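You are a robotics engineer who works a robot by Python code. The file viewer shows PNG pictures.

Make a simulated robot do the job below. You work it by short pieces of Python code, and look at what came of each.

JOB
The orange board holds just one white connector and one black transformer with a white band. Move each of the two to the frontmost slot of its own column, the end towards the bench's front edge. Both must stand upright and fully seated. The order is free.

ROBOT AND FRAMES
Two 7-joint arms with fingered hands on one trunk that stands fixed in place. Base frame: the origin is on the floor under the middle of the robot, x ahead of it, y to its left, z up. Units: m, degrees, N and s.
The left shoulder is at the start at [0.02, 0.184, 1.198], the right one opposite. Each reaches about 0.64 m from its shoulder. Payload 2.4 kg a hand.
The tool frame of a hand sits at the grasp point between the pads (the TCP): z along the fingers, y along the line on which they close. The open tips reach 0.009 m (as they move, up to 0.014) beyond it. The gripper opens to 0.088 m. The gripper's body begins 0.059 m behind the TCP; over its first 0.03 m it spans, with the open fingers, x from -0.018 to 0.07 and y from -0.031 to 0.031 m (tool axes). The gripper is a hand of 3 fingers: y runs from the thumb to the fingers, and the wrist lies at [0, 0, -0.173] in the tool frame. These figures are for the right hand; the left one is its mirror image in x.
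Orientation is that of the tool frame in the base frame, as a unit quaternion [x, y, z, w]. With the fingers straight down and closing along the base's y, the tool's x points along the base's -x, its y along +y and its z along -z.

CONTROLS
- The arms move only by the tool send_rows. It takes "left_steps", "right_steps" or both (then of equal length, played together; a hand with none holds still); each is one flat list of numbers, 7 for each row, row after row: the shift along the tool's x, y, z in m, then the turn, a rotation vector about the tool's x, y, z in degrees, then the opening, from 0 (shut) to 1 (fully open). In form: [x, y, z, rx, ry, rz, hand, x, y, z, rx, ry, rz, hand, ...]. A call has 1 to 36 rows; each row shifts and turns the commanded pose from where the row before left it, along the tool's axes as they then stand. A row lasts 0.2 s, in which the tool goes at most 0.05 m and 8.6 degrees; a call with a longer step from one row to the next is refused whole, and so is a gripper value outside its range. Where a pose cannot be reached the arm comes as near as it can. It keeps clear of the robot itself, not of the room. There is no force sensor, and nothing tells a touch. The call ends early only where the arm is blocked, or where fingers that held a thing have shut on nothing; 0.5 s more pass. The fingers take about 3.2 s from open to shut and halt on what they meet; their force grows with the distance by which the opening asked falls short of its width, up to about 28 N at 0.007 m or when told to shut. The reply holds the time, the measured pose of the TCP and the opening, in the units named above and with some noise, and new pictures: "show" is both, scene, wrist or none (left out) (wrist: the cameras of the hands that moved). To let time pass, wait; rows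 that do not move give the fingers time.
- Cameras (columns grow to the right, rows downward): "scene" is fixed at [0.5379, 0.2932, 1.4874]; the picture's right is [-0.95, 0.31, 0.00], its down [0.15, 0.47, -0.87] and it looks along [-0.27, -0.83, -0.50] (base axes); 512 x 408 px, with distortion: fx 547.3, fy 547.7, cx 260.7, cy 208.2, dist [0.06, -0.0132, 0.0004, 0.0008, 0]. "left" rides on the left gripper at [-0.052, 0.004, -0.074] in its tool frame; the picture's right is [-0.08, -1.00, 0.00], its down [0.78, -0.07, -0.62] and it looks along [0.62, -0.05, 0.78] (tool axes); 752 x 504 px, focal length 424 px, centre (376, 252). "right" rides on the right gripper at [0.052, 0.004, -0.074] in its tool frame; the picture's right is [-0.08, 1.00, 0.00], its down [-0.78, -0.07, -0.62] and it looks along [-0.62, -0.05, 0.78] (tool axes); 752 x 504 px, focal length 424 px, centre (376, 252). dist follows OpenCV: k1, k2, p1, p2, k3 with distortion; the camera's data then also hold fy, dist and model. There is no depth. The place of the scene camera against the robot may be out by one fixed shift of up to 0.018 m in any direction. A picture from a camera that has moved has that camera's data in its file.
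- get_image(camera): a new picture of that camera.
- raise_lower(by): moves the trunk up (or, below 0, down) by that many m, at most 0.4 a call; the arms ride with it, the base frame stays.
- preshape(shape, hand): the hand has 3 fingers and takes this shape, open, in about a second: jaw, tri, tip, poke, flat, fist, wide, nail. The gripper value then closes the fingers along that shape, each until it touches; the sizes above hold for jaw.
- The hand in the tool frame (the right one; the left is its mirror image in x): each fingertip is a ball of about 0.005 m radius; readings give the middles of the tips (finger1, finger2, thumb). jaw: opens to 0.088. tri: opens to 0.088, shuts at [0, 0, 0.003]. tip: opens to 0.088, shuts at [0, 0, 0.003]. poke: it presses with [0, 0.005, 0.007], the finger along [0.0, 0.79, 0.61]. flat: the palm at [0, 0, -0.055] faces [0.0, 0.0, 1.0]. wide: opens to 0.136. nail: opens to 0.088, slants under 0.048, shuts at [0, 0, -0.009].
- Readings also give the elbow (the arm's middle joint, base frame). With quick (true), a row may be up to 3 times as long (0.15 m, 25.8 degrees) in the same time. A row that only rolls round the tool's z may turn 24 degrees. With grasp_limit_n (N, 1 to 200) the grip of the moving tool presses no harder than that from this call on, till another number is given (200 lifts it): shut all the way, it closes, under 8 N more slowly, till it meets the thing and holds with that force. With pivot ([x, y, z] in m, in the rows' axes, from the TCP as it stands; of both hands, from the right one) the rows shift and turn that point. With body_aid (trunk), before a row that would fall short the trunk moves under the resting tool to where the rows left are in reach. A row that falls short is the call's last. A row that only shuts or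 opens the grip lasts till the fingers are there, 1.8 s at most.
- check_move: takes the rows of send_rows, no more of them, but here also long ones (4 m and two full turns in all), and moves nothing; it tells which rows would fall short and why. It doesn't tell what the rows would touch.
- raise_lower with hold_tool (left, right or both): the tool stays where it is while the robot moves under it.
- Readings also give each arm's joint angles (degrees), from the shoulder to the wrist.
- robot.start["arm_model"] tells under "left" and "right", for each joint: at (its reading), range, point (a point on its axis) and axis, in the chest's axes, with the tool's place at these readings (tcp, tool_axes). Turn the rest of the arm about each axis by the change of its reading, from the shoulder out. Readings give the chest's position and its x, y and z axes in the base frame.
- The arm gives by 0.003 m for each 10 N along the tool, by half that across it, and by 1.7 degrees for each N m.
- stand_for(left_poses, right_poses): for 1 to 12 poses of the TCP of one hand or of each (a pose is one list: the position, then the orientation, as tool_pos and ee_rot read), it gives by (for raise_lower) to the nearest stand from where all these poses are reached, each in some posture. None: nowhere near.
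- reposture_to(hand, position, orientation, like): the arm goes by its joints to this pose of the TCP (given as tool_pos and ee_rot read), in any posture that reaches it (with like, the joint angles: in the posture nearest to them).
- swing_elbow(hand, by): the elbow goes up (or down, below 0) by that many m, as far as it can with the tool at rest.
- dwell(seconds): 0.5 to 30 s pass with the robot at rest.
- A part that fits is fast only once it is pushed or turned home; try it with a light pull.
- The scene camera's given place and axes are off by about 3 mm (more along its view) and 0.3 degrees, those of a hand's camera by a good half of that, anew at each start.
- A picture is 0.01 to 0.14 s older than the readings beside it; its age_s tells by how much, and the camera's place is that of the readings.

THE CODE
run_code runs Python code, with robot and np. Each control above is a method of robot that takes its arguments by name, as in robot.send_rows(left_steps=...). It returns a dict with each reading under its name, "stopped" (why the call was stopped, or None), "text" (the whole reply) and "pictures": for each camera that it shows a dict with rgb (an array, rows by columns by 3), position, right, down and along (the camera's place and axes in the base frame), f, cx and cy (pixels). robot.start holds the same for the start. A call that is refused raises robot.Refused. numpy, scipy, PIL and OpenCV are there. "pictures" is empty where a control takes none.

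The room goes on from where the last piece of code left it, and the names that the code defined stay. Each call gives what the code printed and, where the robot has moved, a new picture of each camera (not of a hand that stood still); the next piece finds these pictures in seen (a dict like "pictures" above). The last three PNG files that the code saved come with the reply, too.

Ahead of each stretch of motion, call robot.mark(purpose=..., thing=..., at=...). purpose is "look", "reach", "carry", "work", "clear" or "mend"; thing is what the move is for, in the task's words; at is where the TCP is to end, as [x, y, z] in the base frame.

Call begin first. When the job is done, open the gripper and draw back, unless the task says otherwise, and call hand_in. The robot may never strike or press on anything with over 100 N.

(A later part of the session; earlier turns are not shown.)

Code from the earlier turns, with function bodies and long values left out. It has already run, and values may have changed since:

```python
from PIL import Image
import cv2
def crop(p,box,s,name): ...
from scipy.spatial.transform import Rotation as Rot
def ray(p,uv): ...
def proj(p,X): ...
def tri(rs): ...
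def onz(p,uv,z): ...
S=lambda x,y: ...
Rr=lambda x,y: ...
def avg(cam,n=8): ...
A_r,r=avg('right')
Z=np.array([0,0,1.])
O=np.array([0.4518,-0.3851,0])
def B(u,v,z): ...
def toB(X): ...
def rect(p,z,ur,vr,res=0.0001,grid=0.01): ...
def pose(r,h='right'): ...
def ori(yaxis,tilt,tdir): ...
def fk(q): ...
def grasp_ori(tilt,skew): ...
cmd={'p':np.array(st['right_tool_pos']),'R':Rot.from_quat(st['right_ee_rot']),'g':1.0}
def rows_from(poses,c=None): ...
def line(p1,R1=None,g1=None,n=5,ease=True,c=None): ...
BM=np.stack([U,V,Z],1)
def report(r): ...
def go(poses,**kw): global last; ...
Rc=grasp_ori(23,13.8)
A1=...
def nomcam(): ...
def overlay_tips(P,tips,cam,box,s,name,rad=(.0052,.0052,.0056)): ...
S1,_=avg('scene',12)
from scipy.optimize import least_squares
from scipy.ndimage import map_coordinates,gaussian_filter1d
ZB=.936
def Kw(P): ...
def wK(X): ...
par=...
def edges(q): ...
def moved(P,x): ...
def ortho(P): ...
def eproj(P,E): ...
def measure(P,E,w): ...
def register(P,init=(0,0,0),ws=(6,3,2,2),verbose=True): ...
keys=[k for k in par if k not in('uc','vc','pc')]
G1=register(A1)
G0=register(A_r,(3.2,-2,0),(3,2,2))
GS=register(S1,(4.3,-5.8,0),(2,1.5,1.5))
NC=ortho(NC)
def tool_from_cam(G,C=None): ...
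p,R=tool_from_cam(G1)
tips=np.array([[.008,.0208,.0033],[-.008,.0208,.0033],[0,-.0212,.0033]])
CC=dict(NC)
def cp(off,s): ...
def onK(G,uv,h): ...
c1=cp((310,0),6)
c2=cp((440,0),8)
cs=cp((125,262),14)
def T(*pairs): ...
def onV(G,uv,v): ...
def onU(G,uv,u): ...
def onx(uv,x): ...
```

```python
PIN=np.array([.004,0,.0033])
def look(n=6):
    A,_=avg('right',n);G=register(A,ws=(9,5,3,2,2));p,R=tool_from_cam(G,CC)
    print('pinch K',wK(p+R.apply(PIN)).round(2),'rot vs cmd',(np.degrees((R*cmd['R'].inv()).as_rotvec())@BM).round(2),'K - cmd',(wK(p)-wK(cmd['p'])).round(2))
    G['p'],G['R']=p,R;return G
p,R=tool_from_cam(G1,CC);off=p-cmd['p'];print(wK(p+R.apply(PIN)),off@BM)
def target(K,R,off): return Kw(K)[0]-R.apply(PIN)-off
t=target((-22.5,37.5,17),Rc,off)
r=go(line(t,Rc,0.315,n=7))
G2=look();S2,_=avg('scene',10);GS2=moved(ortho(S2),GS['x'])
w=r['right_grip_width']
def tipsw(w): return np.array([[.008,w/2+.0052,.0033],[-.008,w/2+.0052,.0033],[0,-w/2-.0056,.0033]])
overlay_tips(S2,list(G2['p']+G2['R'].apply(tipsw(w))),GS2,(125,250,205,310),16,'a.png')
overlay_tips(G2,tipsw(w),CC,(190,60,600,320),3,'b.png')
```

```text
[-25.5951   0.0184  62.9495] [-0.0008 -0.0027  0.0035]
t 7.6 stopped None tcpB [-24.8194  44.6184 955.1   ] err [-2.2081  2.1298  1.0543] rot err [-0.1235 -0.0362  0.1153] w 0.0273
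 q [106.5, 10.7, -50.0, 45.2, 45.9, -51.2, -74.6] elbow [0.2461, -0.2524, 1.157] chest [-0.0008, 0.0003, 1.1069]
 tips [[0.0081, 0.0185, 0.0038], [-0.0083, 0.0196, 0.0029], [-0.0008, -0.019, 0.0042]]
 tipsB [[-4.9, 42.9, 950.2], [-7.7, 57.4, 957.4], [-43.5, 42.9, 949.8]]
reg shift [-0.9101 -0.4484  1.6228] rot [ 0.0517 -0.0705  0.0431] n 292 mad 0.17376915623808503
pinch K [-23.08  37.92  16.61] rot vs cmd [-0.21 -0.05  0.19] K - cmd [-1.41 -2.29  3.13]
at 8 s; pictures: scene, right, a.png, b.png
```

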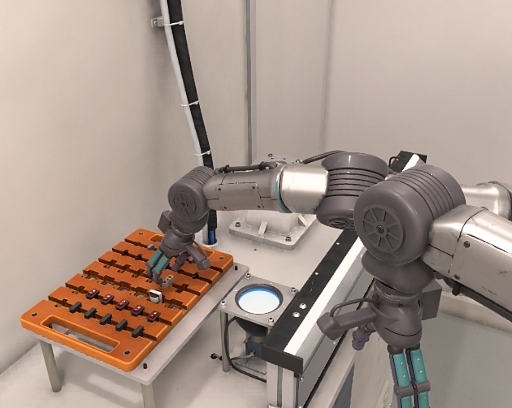

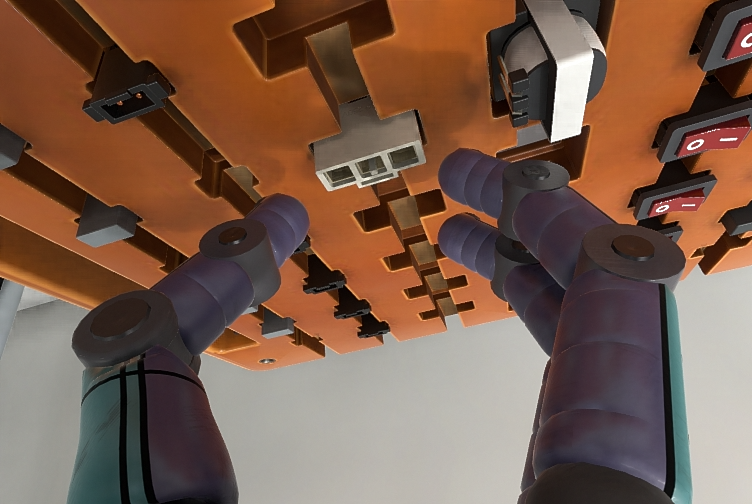

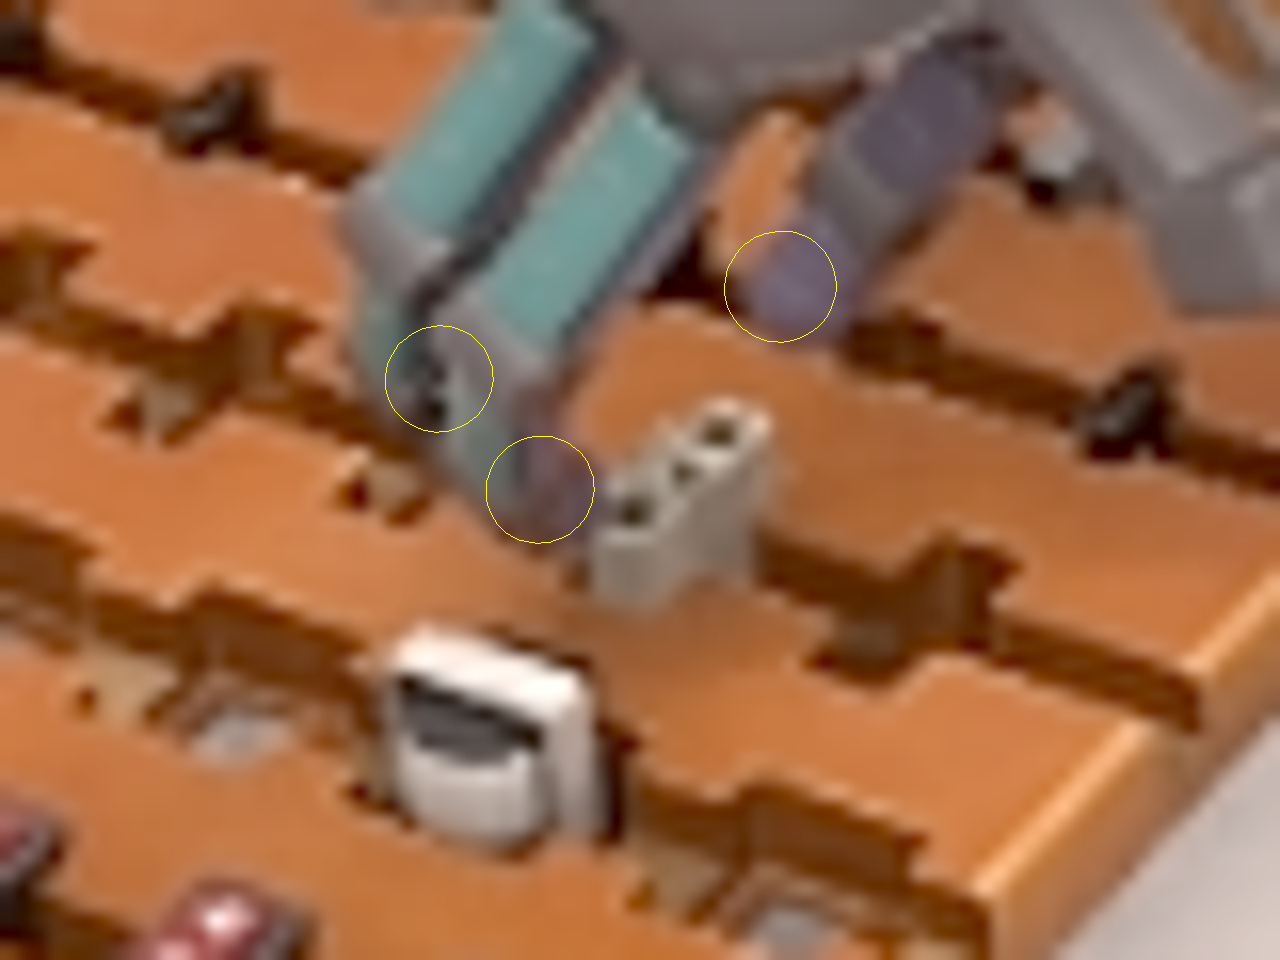

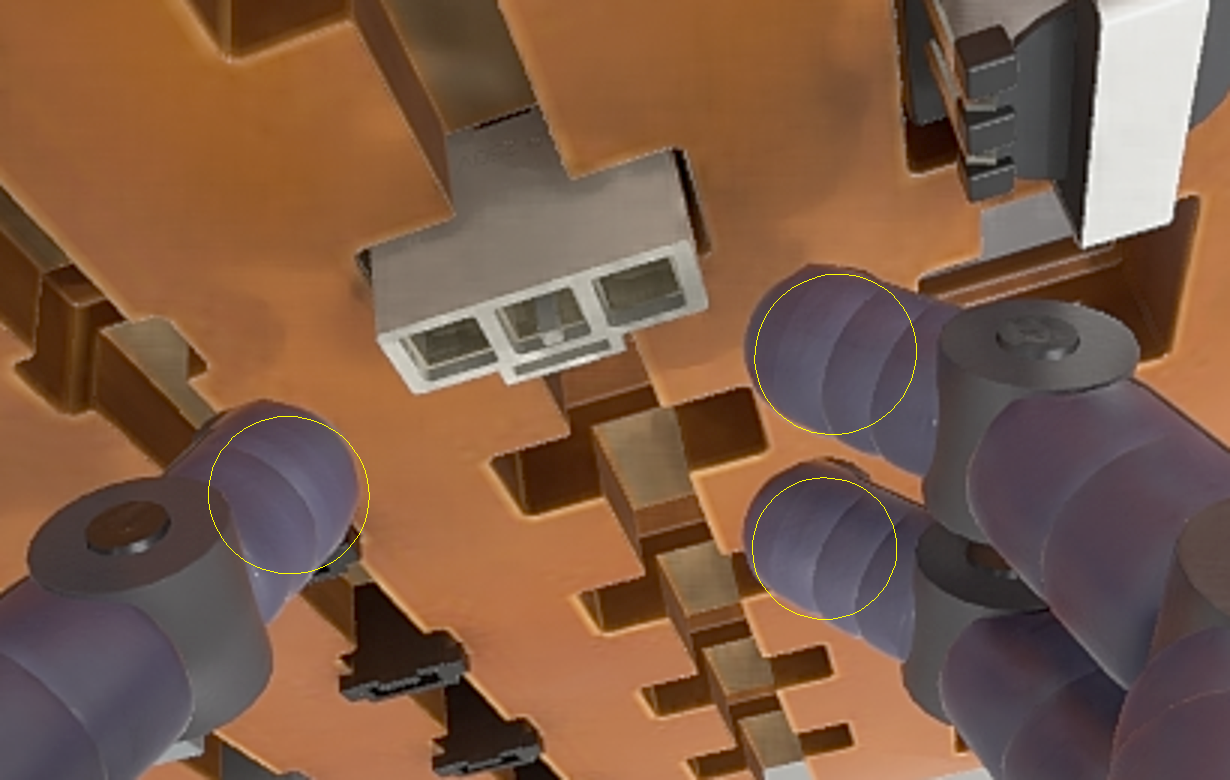

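```python
def dK(d): return BM@np.array(d,float)/1000
r=go(line(cmd['p']+dK((1.1,.2,-9.5)),n=4))
G3=look();w=r['right_grip_width']
overlay_tips(G3,tipsw(w),CC,(190,40,640,320),3,'b.png')
S3,_=avg('scene',10);crop(S3,(125,250,205,310),14,'a.png')
```

```text
t 8.6 stopped None tcpB [-22.9103  43.8406 946.1   ] err [-1.3989  1.152   1.5543] rot err [-0.1537 -0.1444  0.0933] w 0.0274
 q [105.4, 10.7, -49.3, 45.3, 46.1, -49.9, -74.5] elbow [0.2471, -0.2443, 1.1523] chest [-0.0012, 0.0006, 1.107]
 tips [[0.0081, 0.0185, 0.0038], [-0.0083, 0.0196, 0.0029], [-0.0008, -0.019, 0.0042]]
 tipsB [[-3.0, 42.1, 941.2], [-5.8, 56.7, 948.4], [-41.6, 42.1, 940.8]]
reg shift [0.438  0.4539 1.2001] rot [ 0.0659 -0.0977  0.2064] n 305 mad 0.16795538017597406
pinch K [-22.07  37.53   7.76] rot vs cmd [-0.26 -0.07  0.22] K - cmd [-1.5  -2.88  3.78]
at 9 s; pictures: scene, right, b.png, a.png
```

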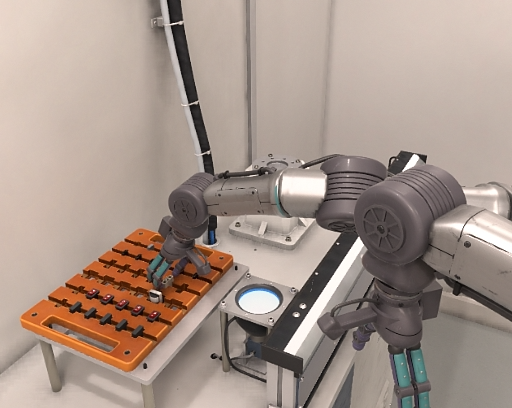

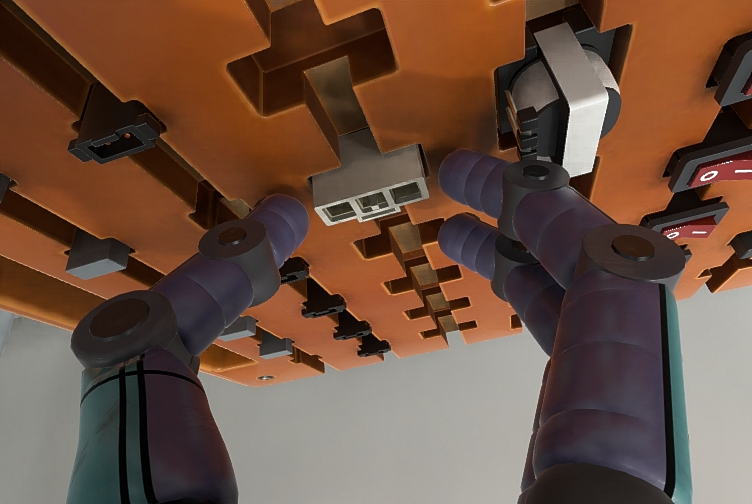

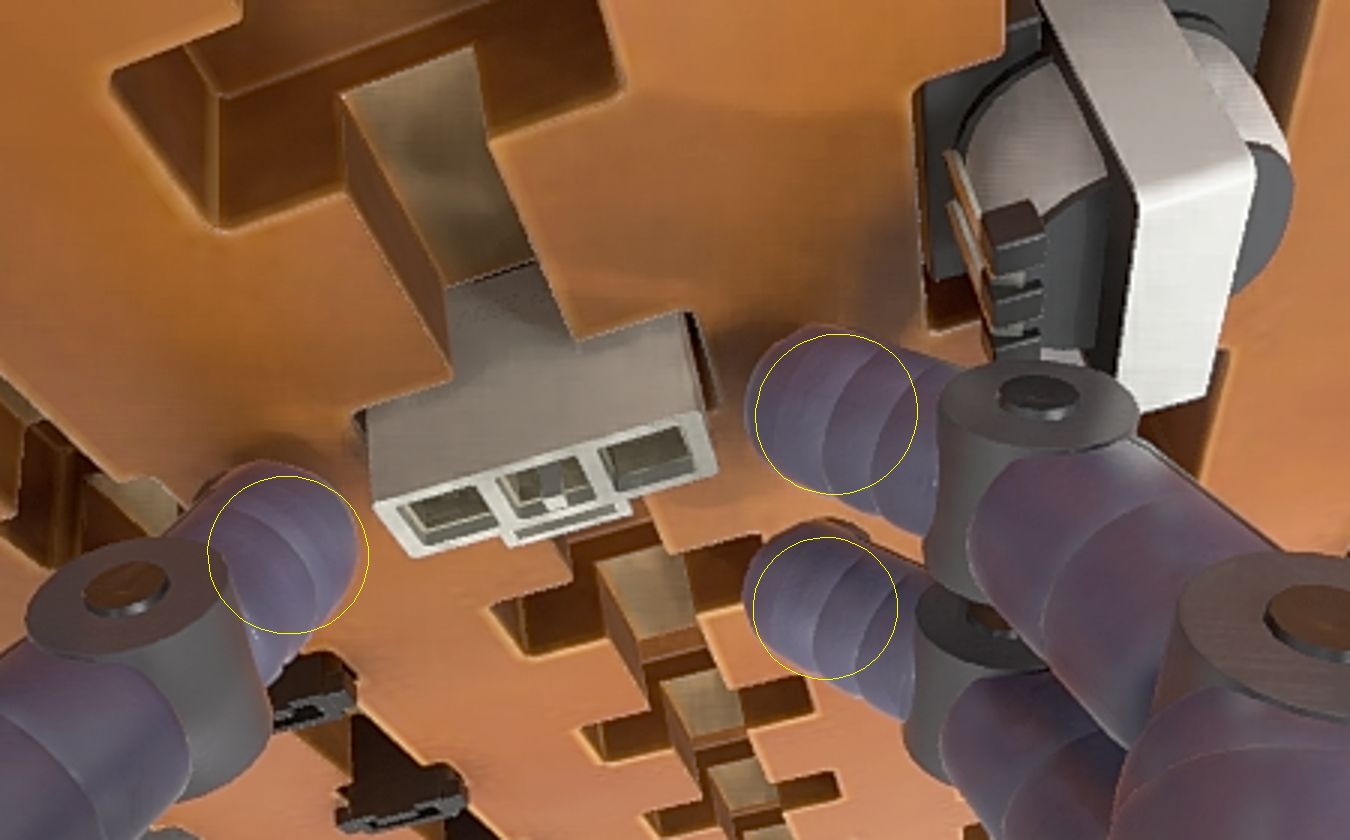

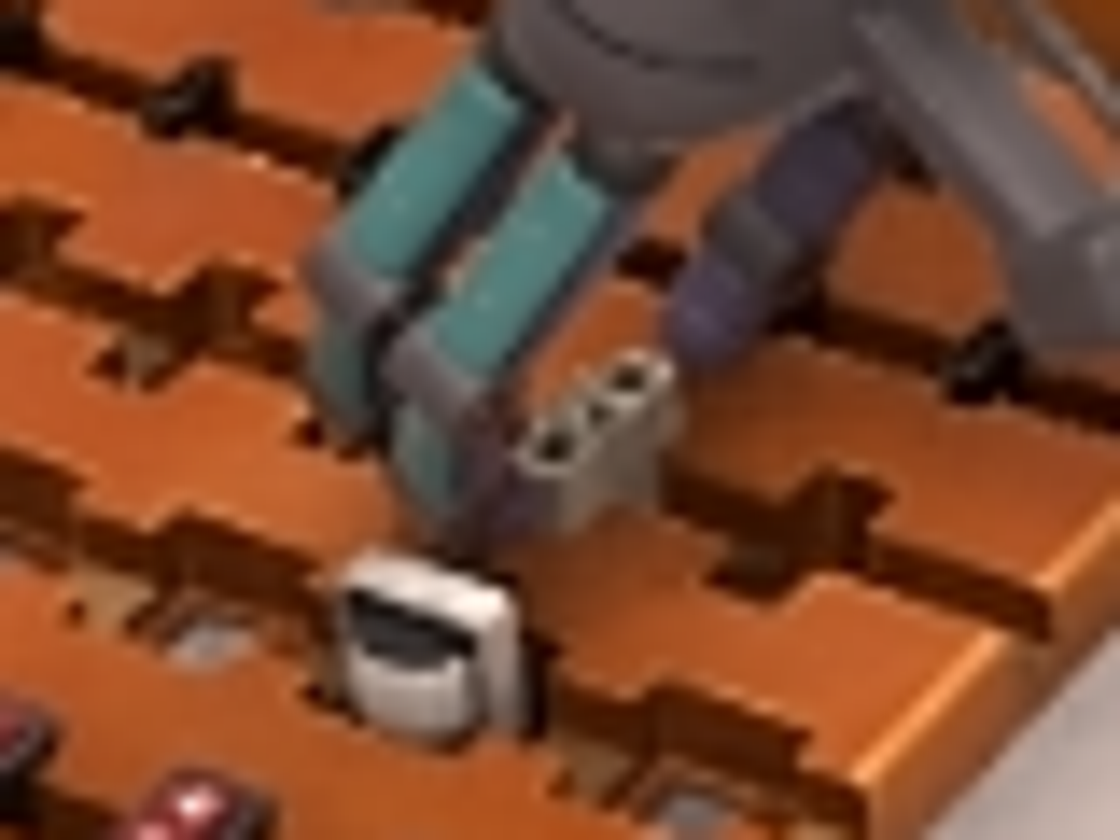

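```python
p1=cmd['p']+dK((0,.3,-1.1))
r=go([(p1,Rc,.315),(p1,Rc,.2),(p1,Rc,.2)],grasp_limit_n=10)
G4=look();w=r['right_grip_width']
def box_edges(u0,u1,v0,v1,z0,z1):
    c=np.array([[u,v,z] for u in(u0,u1) for v in(v0,v1) for z in(z0,z1)])
    return [(c[i],c[j]) for i in range(8) for j in range(i) if bin(i^j).count('1')==1]
def show(G,box,s,name,segs=(),gam=.7):
    im=np.array(Image.fromarray(G['rgb']).crop(box).resize(((box[2]-box[0])*s,(box[3]-box[1])*s),Image.BICUBIC))
    im=np.clip(255*(im/255.)**gam,0,255).astype(np.uint8)
    for a,b in segs:
        uv=(proj(G,Kw([a,b]))+.5-box[:2])*s
        cv2.line(im,tuple(np.round(uv[0]).astype(int).tolist()),tuple(np.round(uv[1]).astype(int).tolist()),(0,255,255),1)
    Image.fromarray(im).save(name)
cb=box_edges(-34,-11,33.9,41.1,-11.9,7.5)
show(G3,(260,90,510,270),5,'a.png',cb);show(G4,(260,90,510,270),5,'b.png',cb)
```

```text
t 10.1 stopped None tcpB [-23.6174  42.7092 945.2   ] err [-2.106  -0.2794  1.7543] rot err [-0.3183  0.1634 -0.0033] w 0.019
 q [105.3, 10.8, -49.1, 45.3, 46.2, -49.6, -74.6] elbow [0.2491, -0.2479, 1.1523] chest [-0.0013, 0.0005, 1.1069]
 tips [[0.0083, 0.0164, 0.0037], [-0.008, 0.0061, -0.0004], [0.0008, -0.0129, 0.0019]]
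 tipsB [[-5.7, 40.4, 940.2], [-19.6, 51.0, 949.2], [-35.9, 39.9, 941.9]]
reg shift [-1.039  -0.3013  0.995 ] rot [ 0.0601 -0.0149  0.2175] n 255 mad 0.19471317104027946
pinch K [-22.15  37.67   6.58] rot vs cmd [-0.32  0.12  0.18] K - cmd [-1.59 -3.05  3.7 ]
at 10 s; pictures: scene, right, a.png, b.png
```

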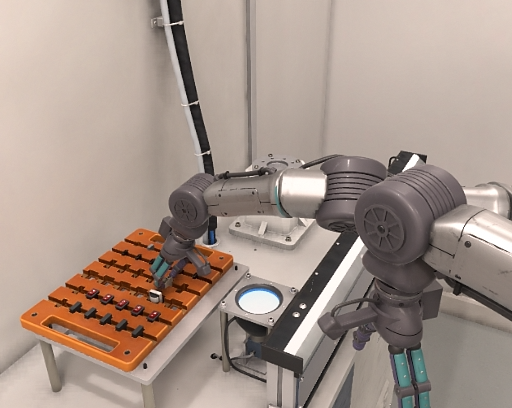

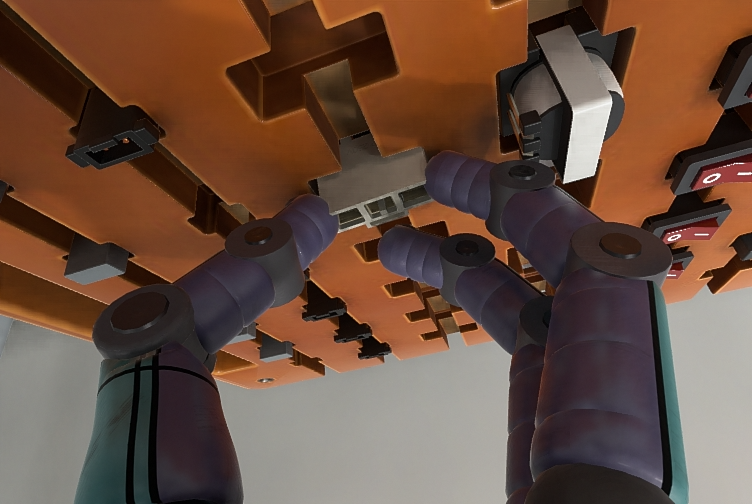

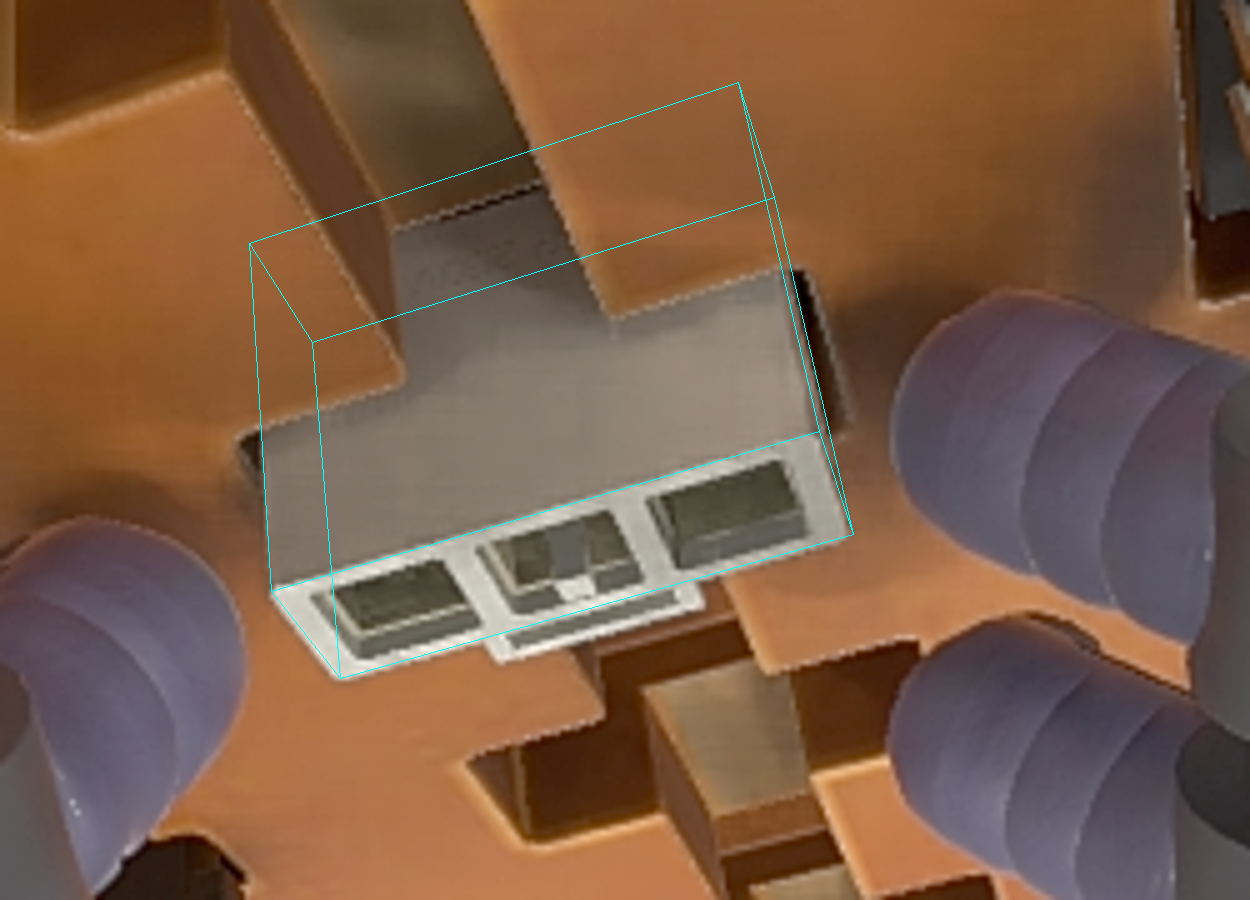

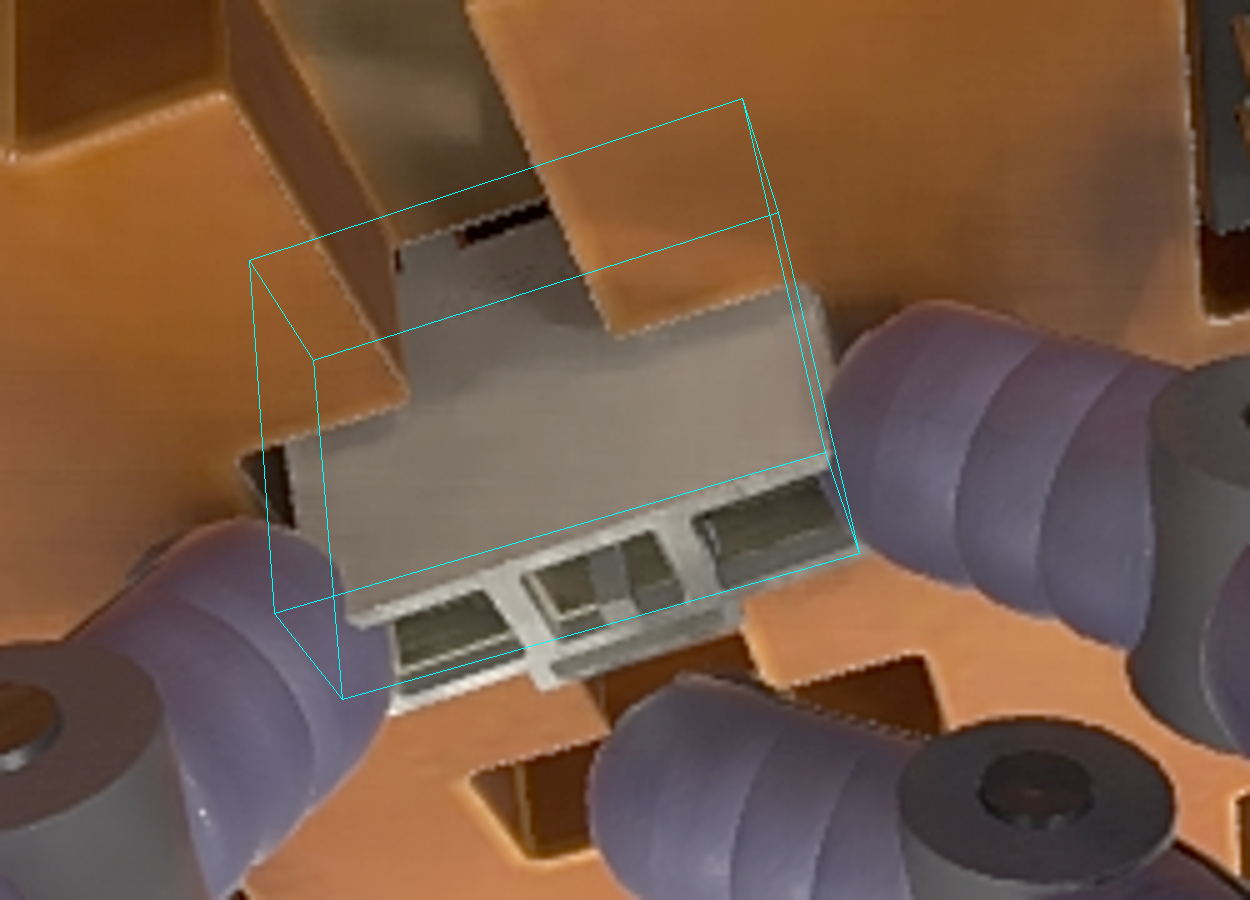

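```python
p0=cmd['p'].copy();pick_c=p0.copy()
robot.mark(purpose='carry',thing='white connector',at=list(p0+dK((-2,-29.2,0))))
r=go([(p0+dK(d),Rc,.2) for d in ((-1,0,.5),(-1.6,0,2),(-1.6,0,5),(-1.5,0,8.5),(-1.4,0,12),(-1.4,0,15.5),(-1.4,0,18))])
G5=look()
show(G5,(270,70,490,270),6,'b.png')
S5,_=avg('scene',10);crop(S5,(125,245,205,305),14,'a.png')
```

```text
t 12.0 stopped None tcpB [-23.0517  43.2749 962.5   ] err [-0.1403  0.2863  1.0543] rot err [-0.1537 -0.1444  0.0933] w 0.0185
 q [107.3, 10.7, -49.9, 44.8, 44.9, -52.1, -73.9] elbow [0.2452, -0.2473, 1.1601] chest [-0.0007, 0.0003, 1.1069]
 tips [[0.0084, 0.0165, 0.0036], [-0.0081, 0.0117, 0.0029], [-0.0003, -0.0147, 0.003]]
 tipsB [[-5.0, 40.8, 957.5], [-13.6, 54.2, 964.0], [-37.4, 41.5, 958.5]]
reg shift [ 0.0705  0.2785 -0.0679] rot [0.0643 0.0544 0.1865] n 235 mad 0.22880686786763882
pinch K [-21.54  37.78  23.22] rot vs cmd [-0.13 -0.06  0.13] K - cmd [ 0.42 -2.93  2.34]
at 12 s; pictures: scene, right, b.png, a.png
```

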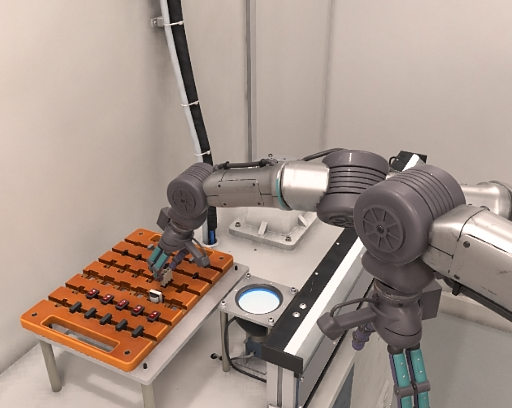

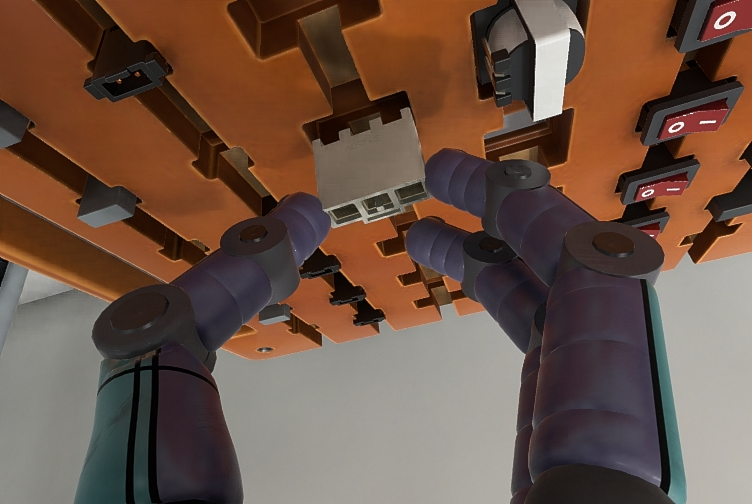

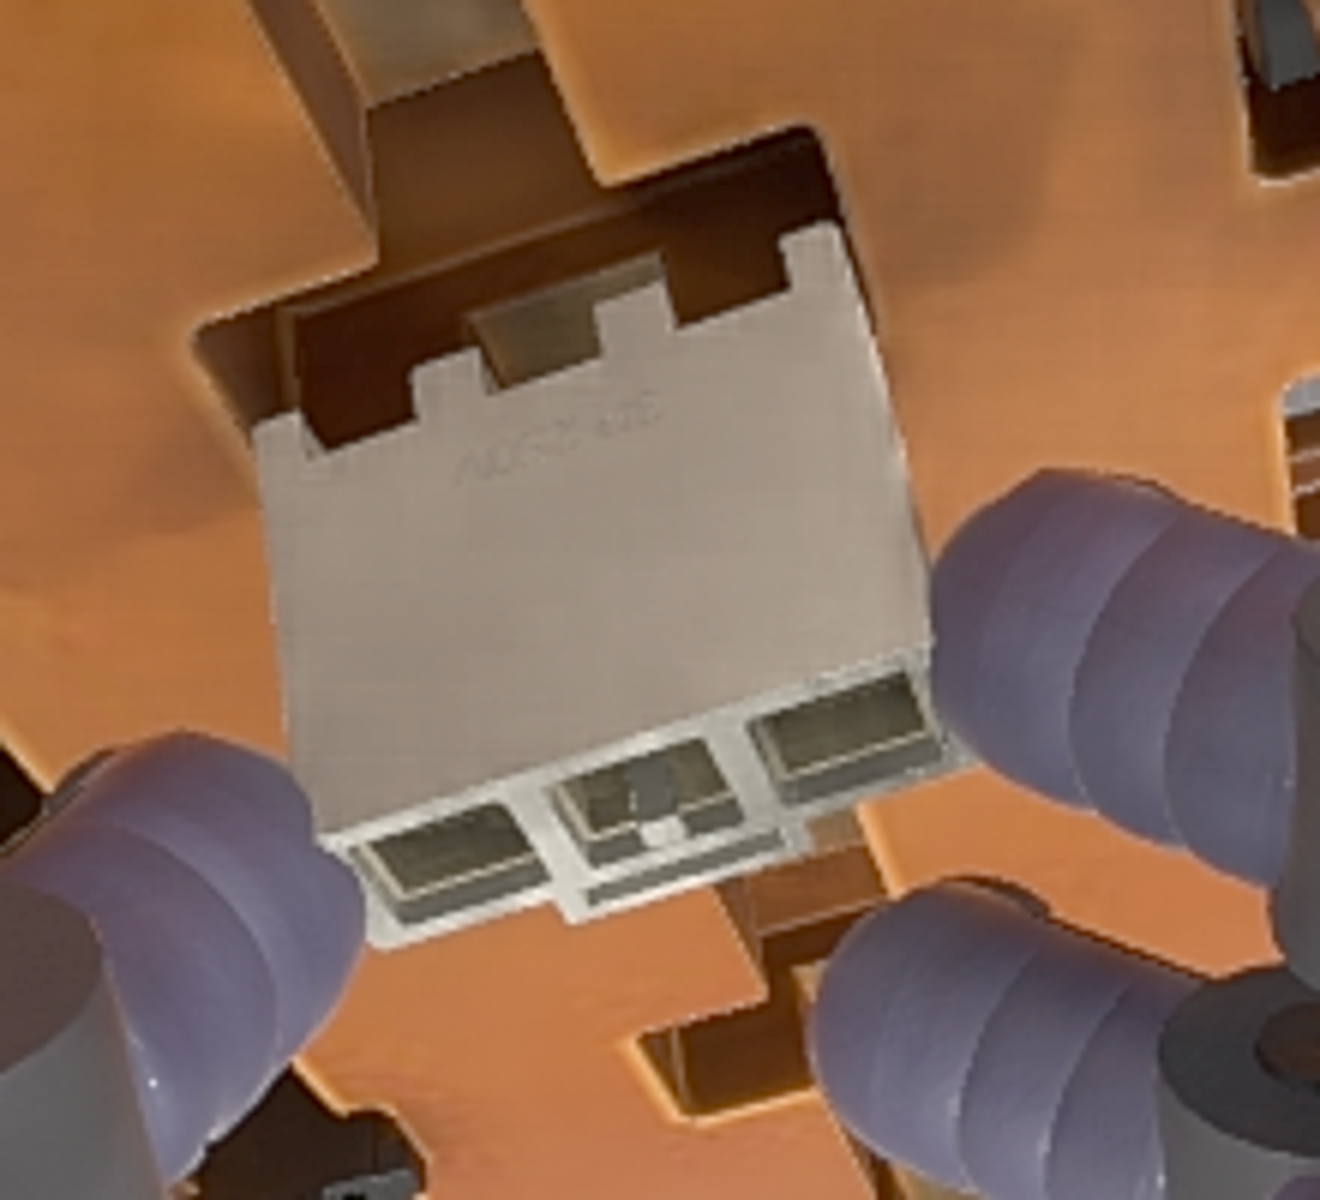

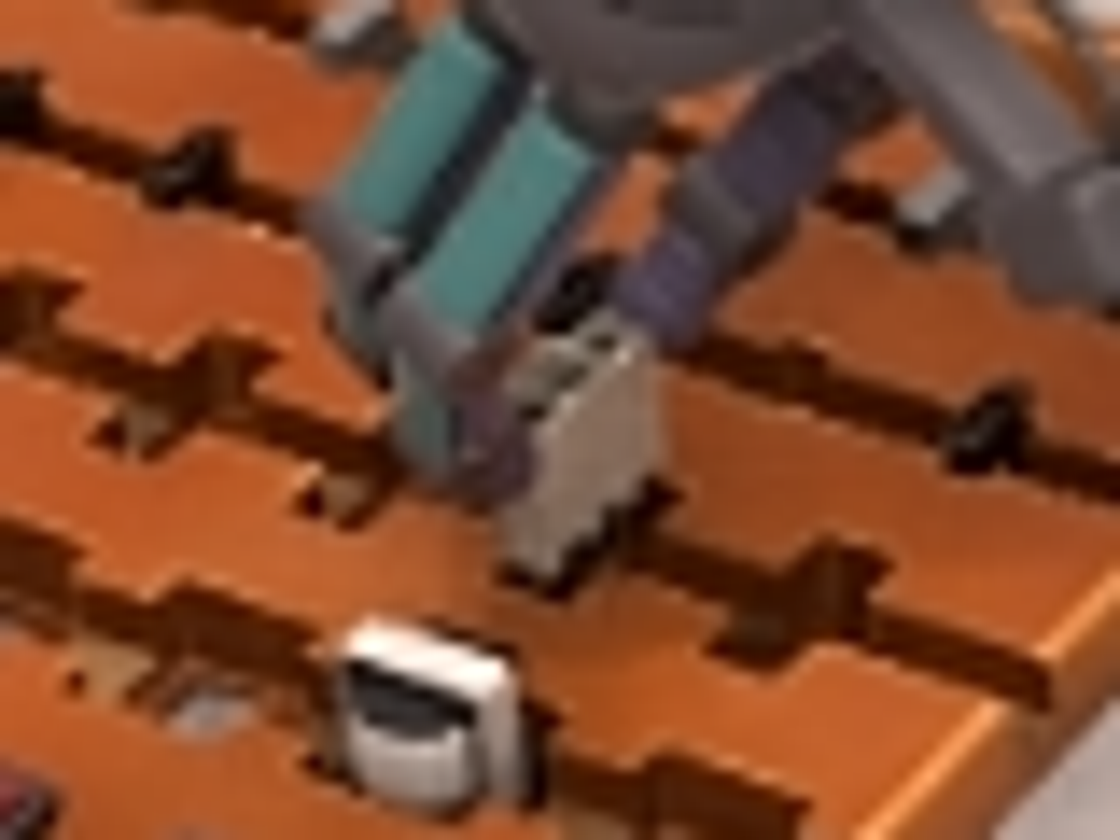

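```python
c3=cp((260,90),5);c5=cp((270,70),6)
f3=[(313,598),(445,560),(482,622),(360,658),(473,545),(612,508),(642,583),(515,617),(643,500),(783,458),(808,532),(672,570),(500,663),(703,608),(340,680),(820,432)]
f5=[(343,850),(500,800),(553,876),(405,926),(540,785),(705,733),(748,820),(595,868),(745,718),(908,668),(942,758),(787,808),(575,925),(808,850),(382,951),(946,640)]
C0=np.array([-22.5,37.5,7.5])
mp=[onK(G3,c3(*q),7.5)-C0 for q in f3]
def fitpose(G,mp,uv,x0,extra=None):
    mp=np.array(mp,float);uv=np.array(uv)
    def res(x):
        W=x[:3]+Rot.from_rotvec(np.radians(x[3:6])).apply(mp)
        return (proj(G,Kw(W))-uv).ravel()
    s=least_squares(res,x0,loss='soft_l1',f_scale=.5)
    cov=np.linalg.inv(s.jac.T@s.jac)*.4**2
    print('pose',s.x.round(2),'sd',np.sqrt(np.diag(cov)).round(2),'rms',np.sqrt(np.mean(s.fun**2)).round(2))
    return s.x
def ap(x,P): return x[:3]+Rot.from_rotvec(np.radians(x[3:6])).apply(P)
for H in (18.5,19.4,20):
    x=fitpose(G5,mp+[(-11.5,-3.6,-H),(11.5,-3.6,-H)],[c5(*q) for q in f5+[(250,428),(838,221)]],np.r_[-22,38,25,0,0,0])
    print(H,'bottom centre',ap(x,[0,0,-H]))
x=fitpose(G5,mp+[(-11.5,-3.6,-19.4),(11.5,-3.6,-19.4)],[c5(*q) for q in f5+[(250,428),(838,221)]],np.r_[-22,38,25,0,0,0]);x5=x
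cbm=box_edges(-11.5,11.5,-3.6,3.6,-19.4,0)
GS5=moved(ortho(S5),GS['x'])
show(GS5,(145,255,190,295),24,'a.png',[(ap(x,a),ap(x,b)) for a,b in cbm],gam=1)
show(G5,(270,70,490,270),5,'b.png',[(ap(x,a),ap(x,b)) for a,b in cbm])
```

```text
pose [-20.85  37.37  23.87  -1.6    1.14  -1.45] sd [0.06 0.24 0.18 0.41 0.29 0.36] rms 0.71
18.5 bottom centre [-21.2218  36.852    5.3823]
pose [-20.97  38.05  23.36  -0.23   1.54  -0.69] sd [0.05 0.22 0.16 0.36 0.25 0.37] rms 0.6
19.4 bottom centre [-21.4911  37.9735   3.9683]
pose [-21.05  38.47  23.05   1.     1.68  -0.5 ] sd [0.06 0.25 0.18 0.4  0.3  0.38] rms 0.66
20 bottom centre [-21.6303  38.8219   3.0581]
pose [-20.97  38.05  23.36  -0.23   1.54  -0.69] sd [0.05 0.22 0.16 0.36 0.25 0.37] rms 0.6
at 12 s; pictures: a.png, b.png
```

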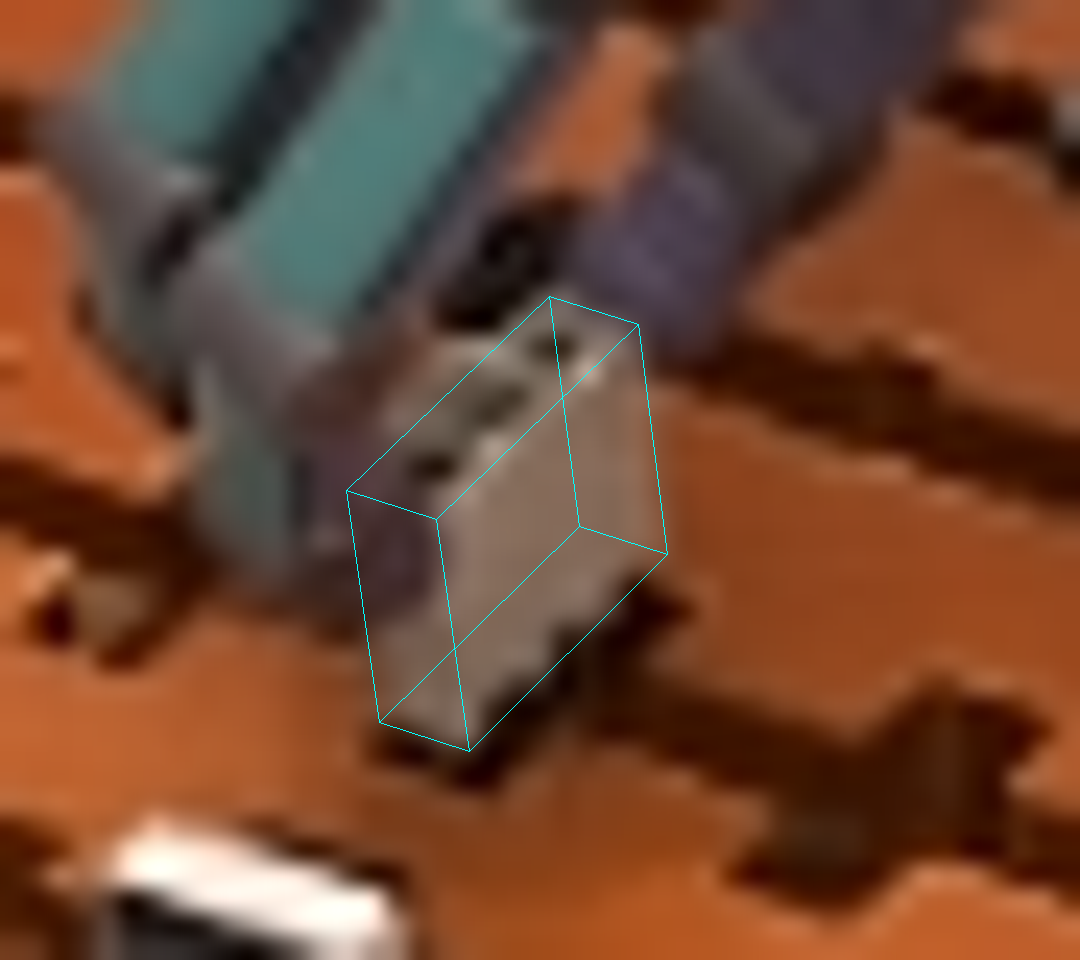

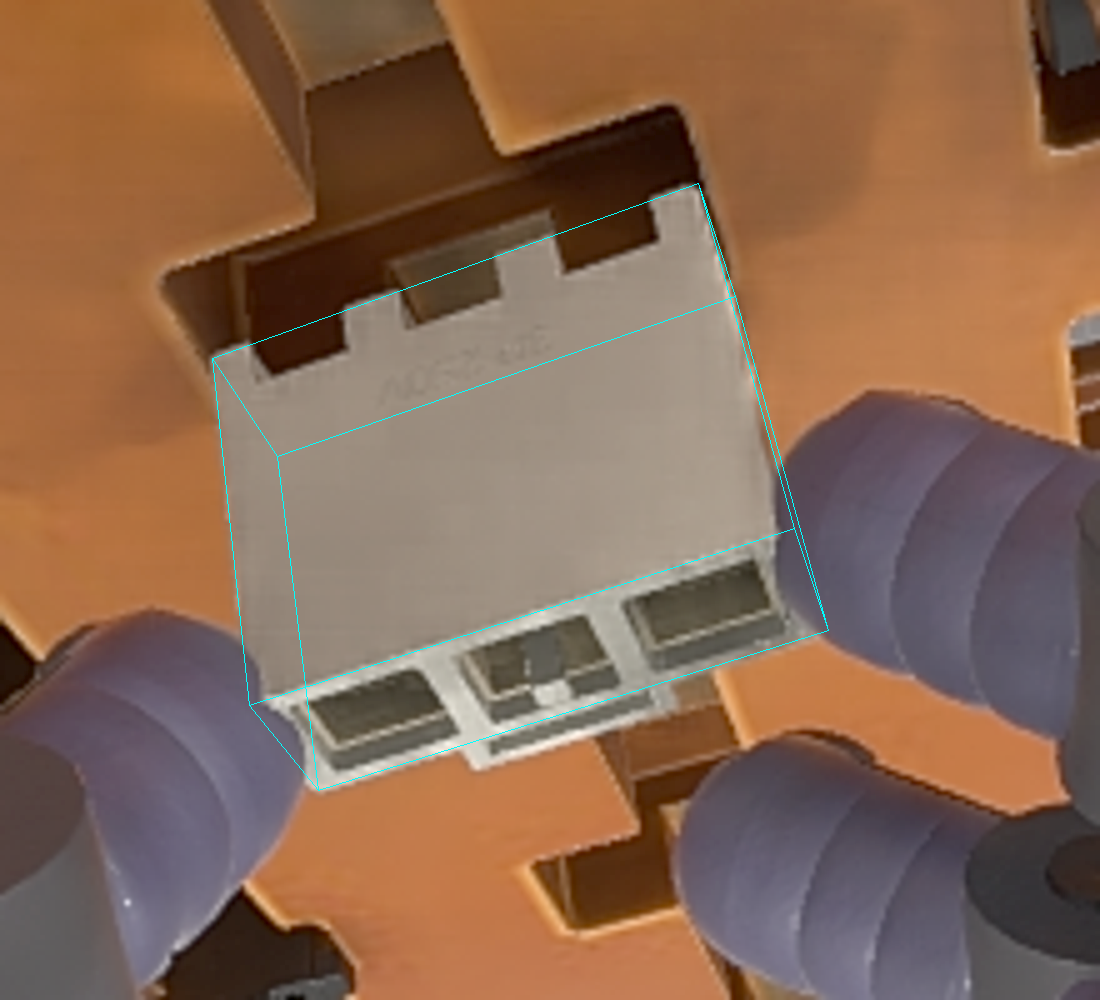

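```python
p0=cmd['p'].copy()
r=go([(p0+dK(d),Rc,.2) for d in ((0,-2,1.5),(0,-8,2.5),(.1,-16,2.5),(.2,-24,1.5),(.3,-28.5,-.3),(.3,-29.6,-2.3))])
G6=look()
def track(Ga,Gb,uv,win=9):
    a=cv2.cvtColor(Ga['rgb'],cv2.COLOR_RGB2GRAY);b=cv2.cvtColor(Gb['rgb'],cv2.COLOR_RGB2GRAY)
    q,s,e=cv2.calcOpticalFlowPyrLK(a,b,np.array(uv,np.float32).reshape(-1,1,2),None,winSize=(win,win),maxLevel=1)
    return q[:,0].astype(float)
def ride(x,Ga,Gb,P):
    W=Kw(ap(x,np.atleast_2d(P)));return wK(Gb['p']+Gb['R'].apply(Ga['R'].inv().apply(W-Ga['p'])))
uv5=np.array([c5(*q) for q in f5[:12]]);print('slip px',np.median(track(G5,G6,uv5)-uv5,0))
print(ride(x5,G5,G6,[[0,0,0],[0,0,-19.4]]))
show(G6,(270,70,490,270),5,'b.png',[tuple(ride(x5,G5,G6,[a,b])) for a,b in cbm])
```

```text
t 13.7 stopped None tcpB [-25.2437  13.0815 959.4   ] err [-2.6324 -0.3072  0.2543] rot err [-0.2316 -0.006   0.1214] w 0.0182
 q [113.9, 2.6, -48.8, 65.1, 49.7, -44.0, -82.3] elbow [0.2424, -0.2142, 1.1892] chest [-0.0008, 0.0003, 1.1066]
 tips [[0.0078, 0.016, 0.004], [-0.0081, 0.0117, 0.0029], [-0.0003, -0.0147, 0.003]]
 tipsB [[-7.8, 11.2, 954.2], [-15.8, 24.0, 960.9], [-39.6, 11.3, 955.4]]
reg shift [-0.4384 -1.2333  0.8588] rot [0.0659 0.0285 0.2229] n 293 mad 0.19108640044727487
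pinch K [-22.05   7.21  20.11] rot vs cmd [-0.19 -0.01  0.21] K - cmd [-0.38 -3.9   1.53]
slip px [-0.5384 -0.0776]
[[-21.4744   7.4797  20.2491]
 [-21.9788   7.425    0.8557]]
at 14 s; pictures: scene, right, b.png
```

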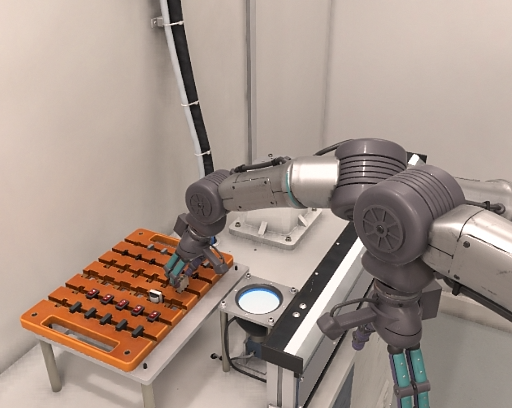

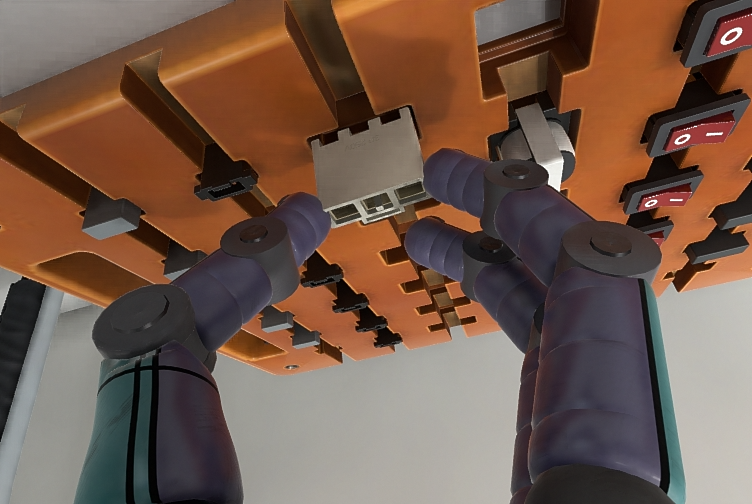

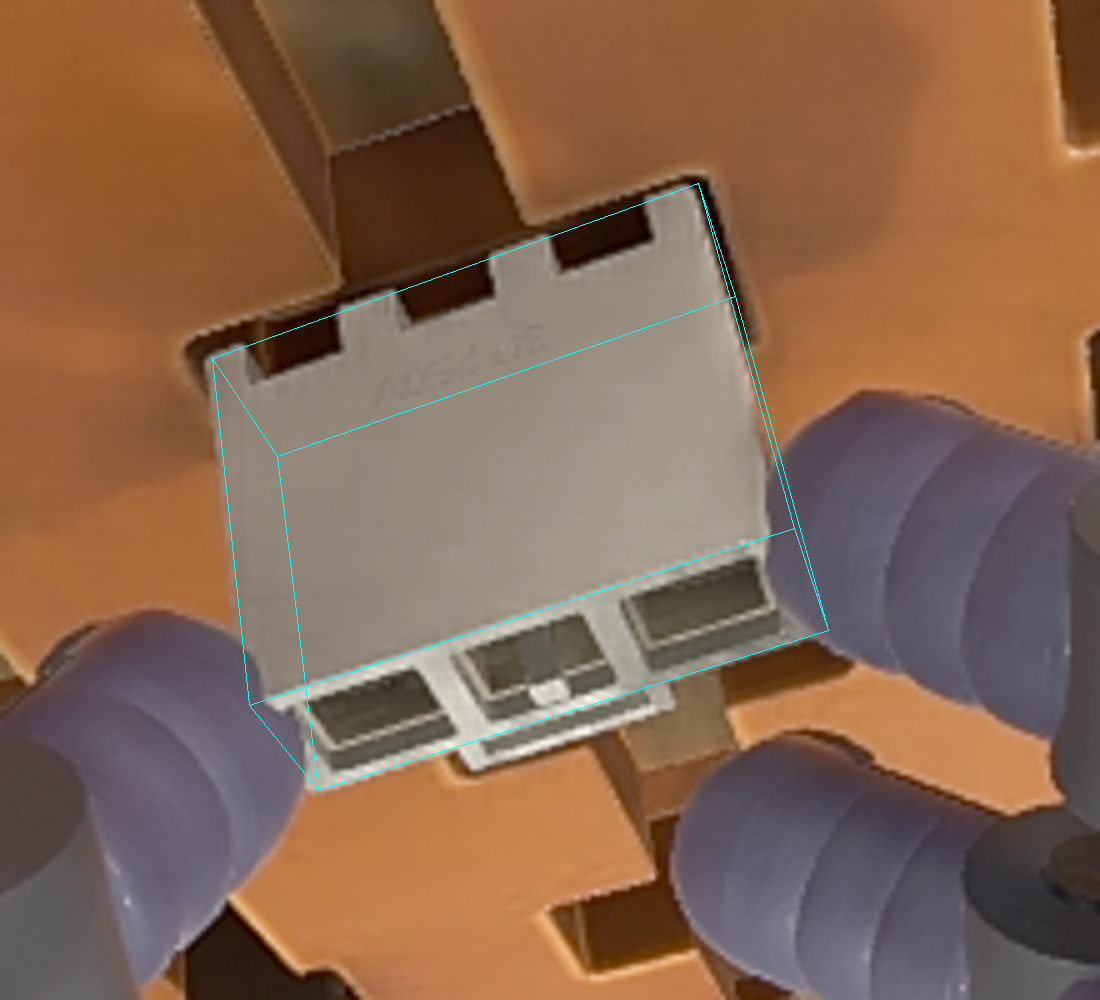

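```python
p0=cmd['p'].copy()
r=go([(p0+dK(d),Rc,.2) for d in ((-.2,1.0,0),(-.2,1.1,-1.5),(-.2,1.1,-4))])
G7=look()
print('slip px',np.median(track(G5,G7,uv5)-uv5,0))
print(ride(x5,G5,G7,[[0,0,0],[0,0,-19.4]]))
show(G7,(270,70,490,270),5,'b.png',[tuple(ride(x5,G5,G7,[a,b])) for a,b in cbm])
```

```text
t 14.8 stopped None tcpB [-24.3952  14.4957 955.3   ] err [-1.5838  0.0071  0.1543] rot err [-0.2316 -0.006   0.1214] w 0.0187
 q [113.2, 3.2, -48.7, 64.1, 49.7, -44.0, -82.0] elbow [0.2432, -0.2159, 1.1845] chest [-0.0007, 0.0003, 1.1066]
 tips [[0.008, 0.0166, 0.0041], [-0.0081, 0.0117, 0.0029], [-0.0003, -0.0147, 0.003]]
 tipsB [[-6.4, 12.6, 950.0], [-14.9, 25.4, 956.8], [-38.7, 12.8, 951.3]]
reg shift [0.5691 0.6199 1.1689] rot [-0.011   0.0078  0.1728] n 296 mad 0.19146048258723652
pinch K [-22.68   9.32  16.91] rot vs cmd [-0.17 -0.07  0.19] K - cmd [-0.8  -2.89  2.33]
slip px [-0.2472  0.2136]
[[-22.1007   9.5923  17.049 ]
 [-22.6266   9.5303  -2.3438]]
at 15 s; pictures: scene, right, b.png
```

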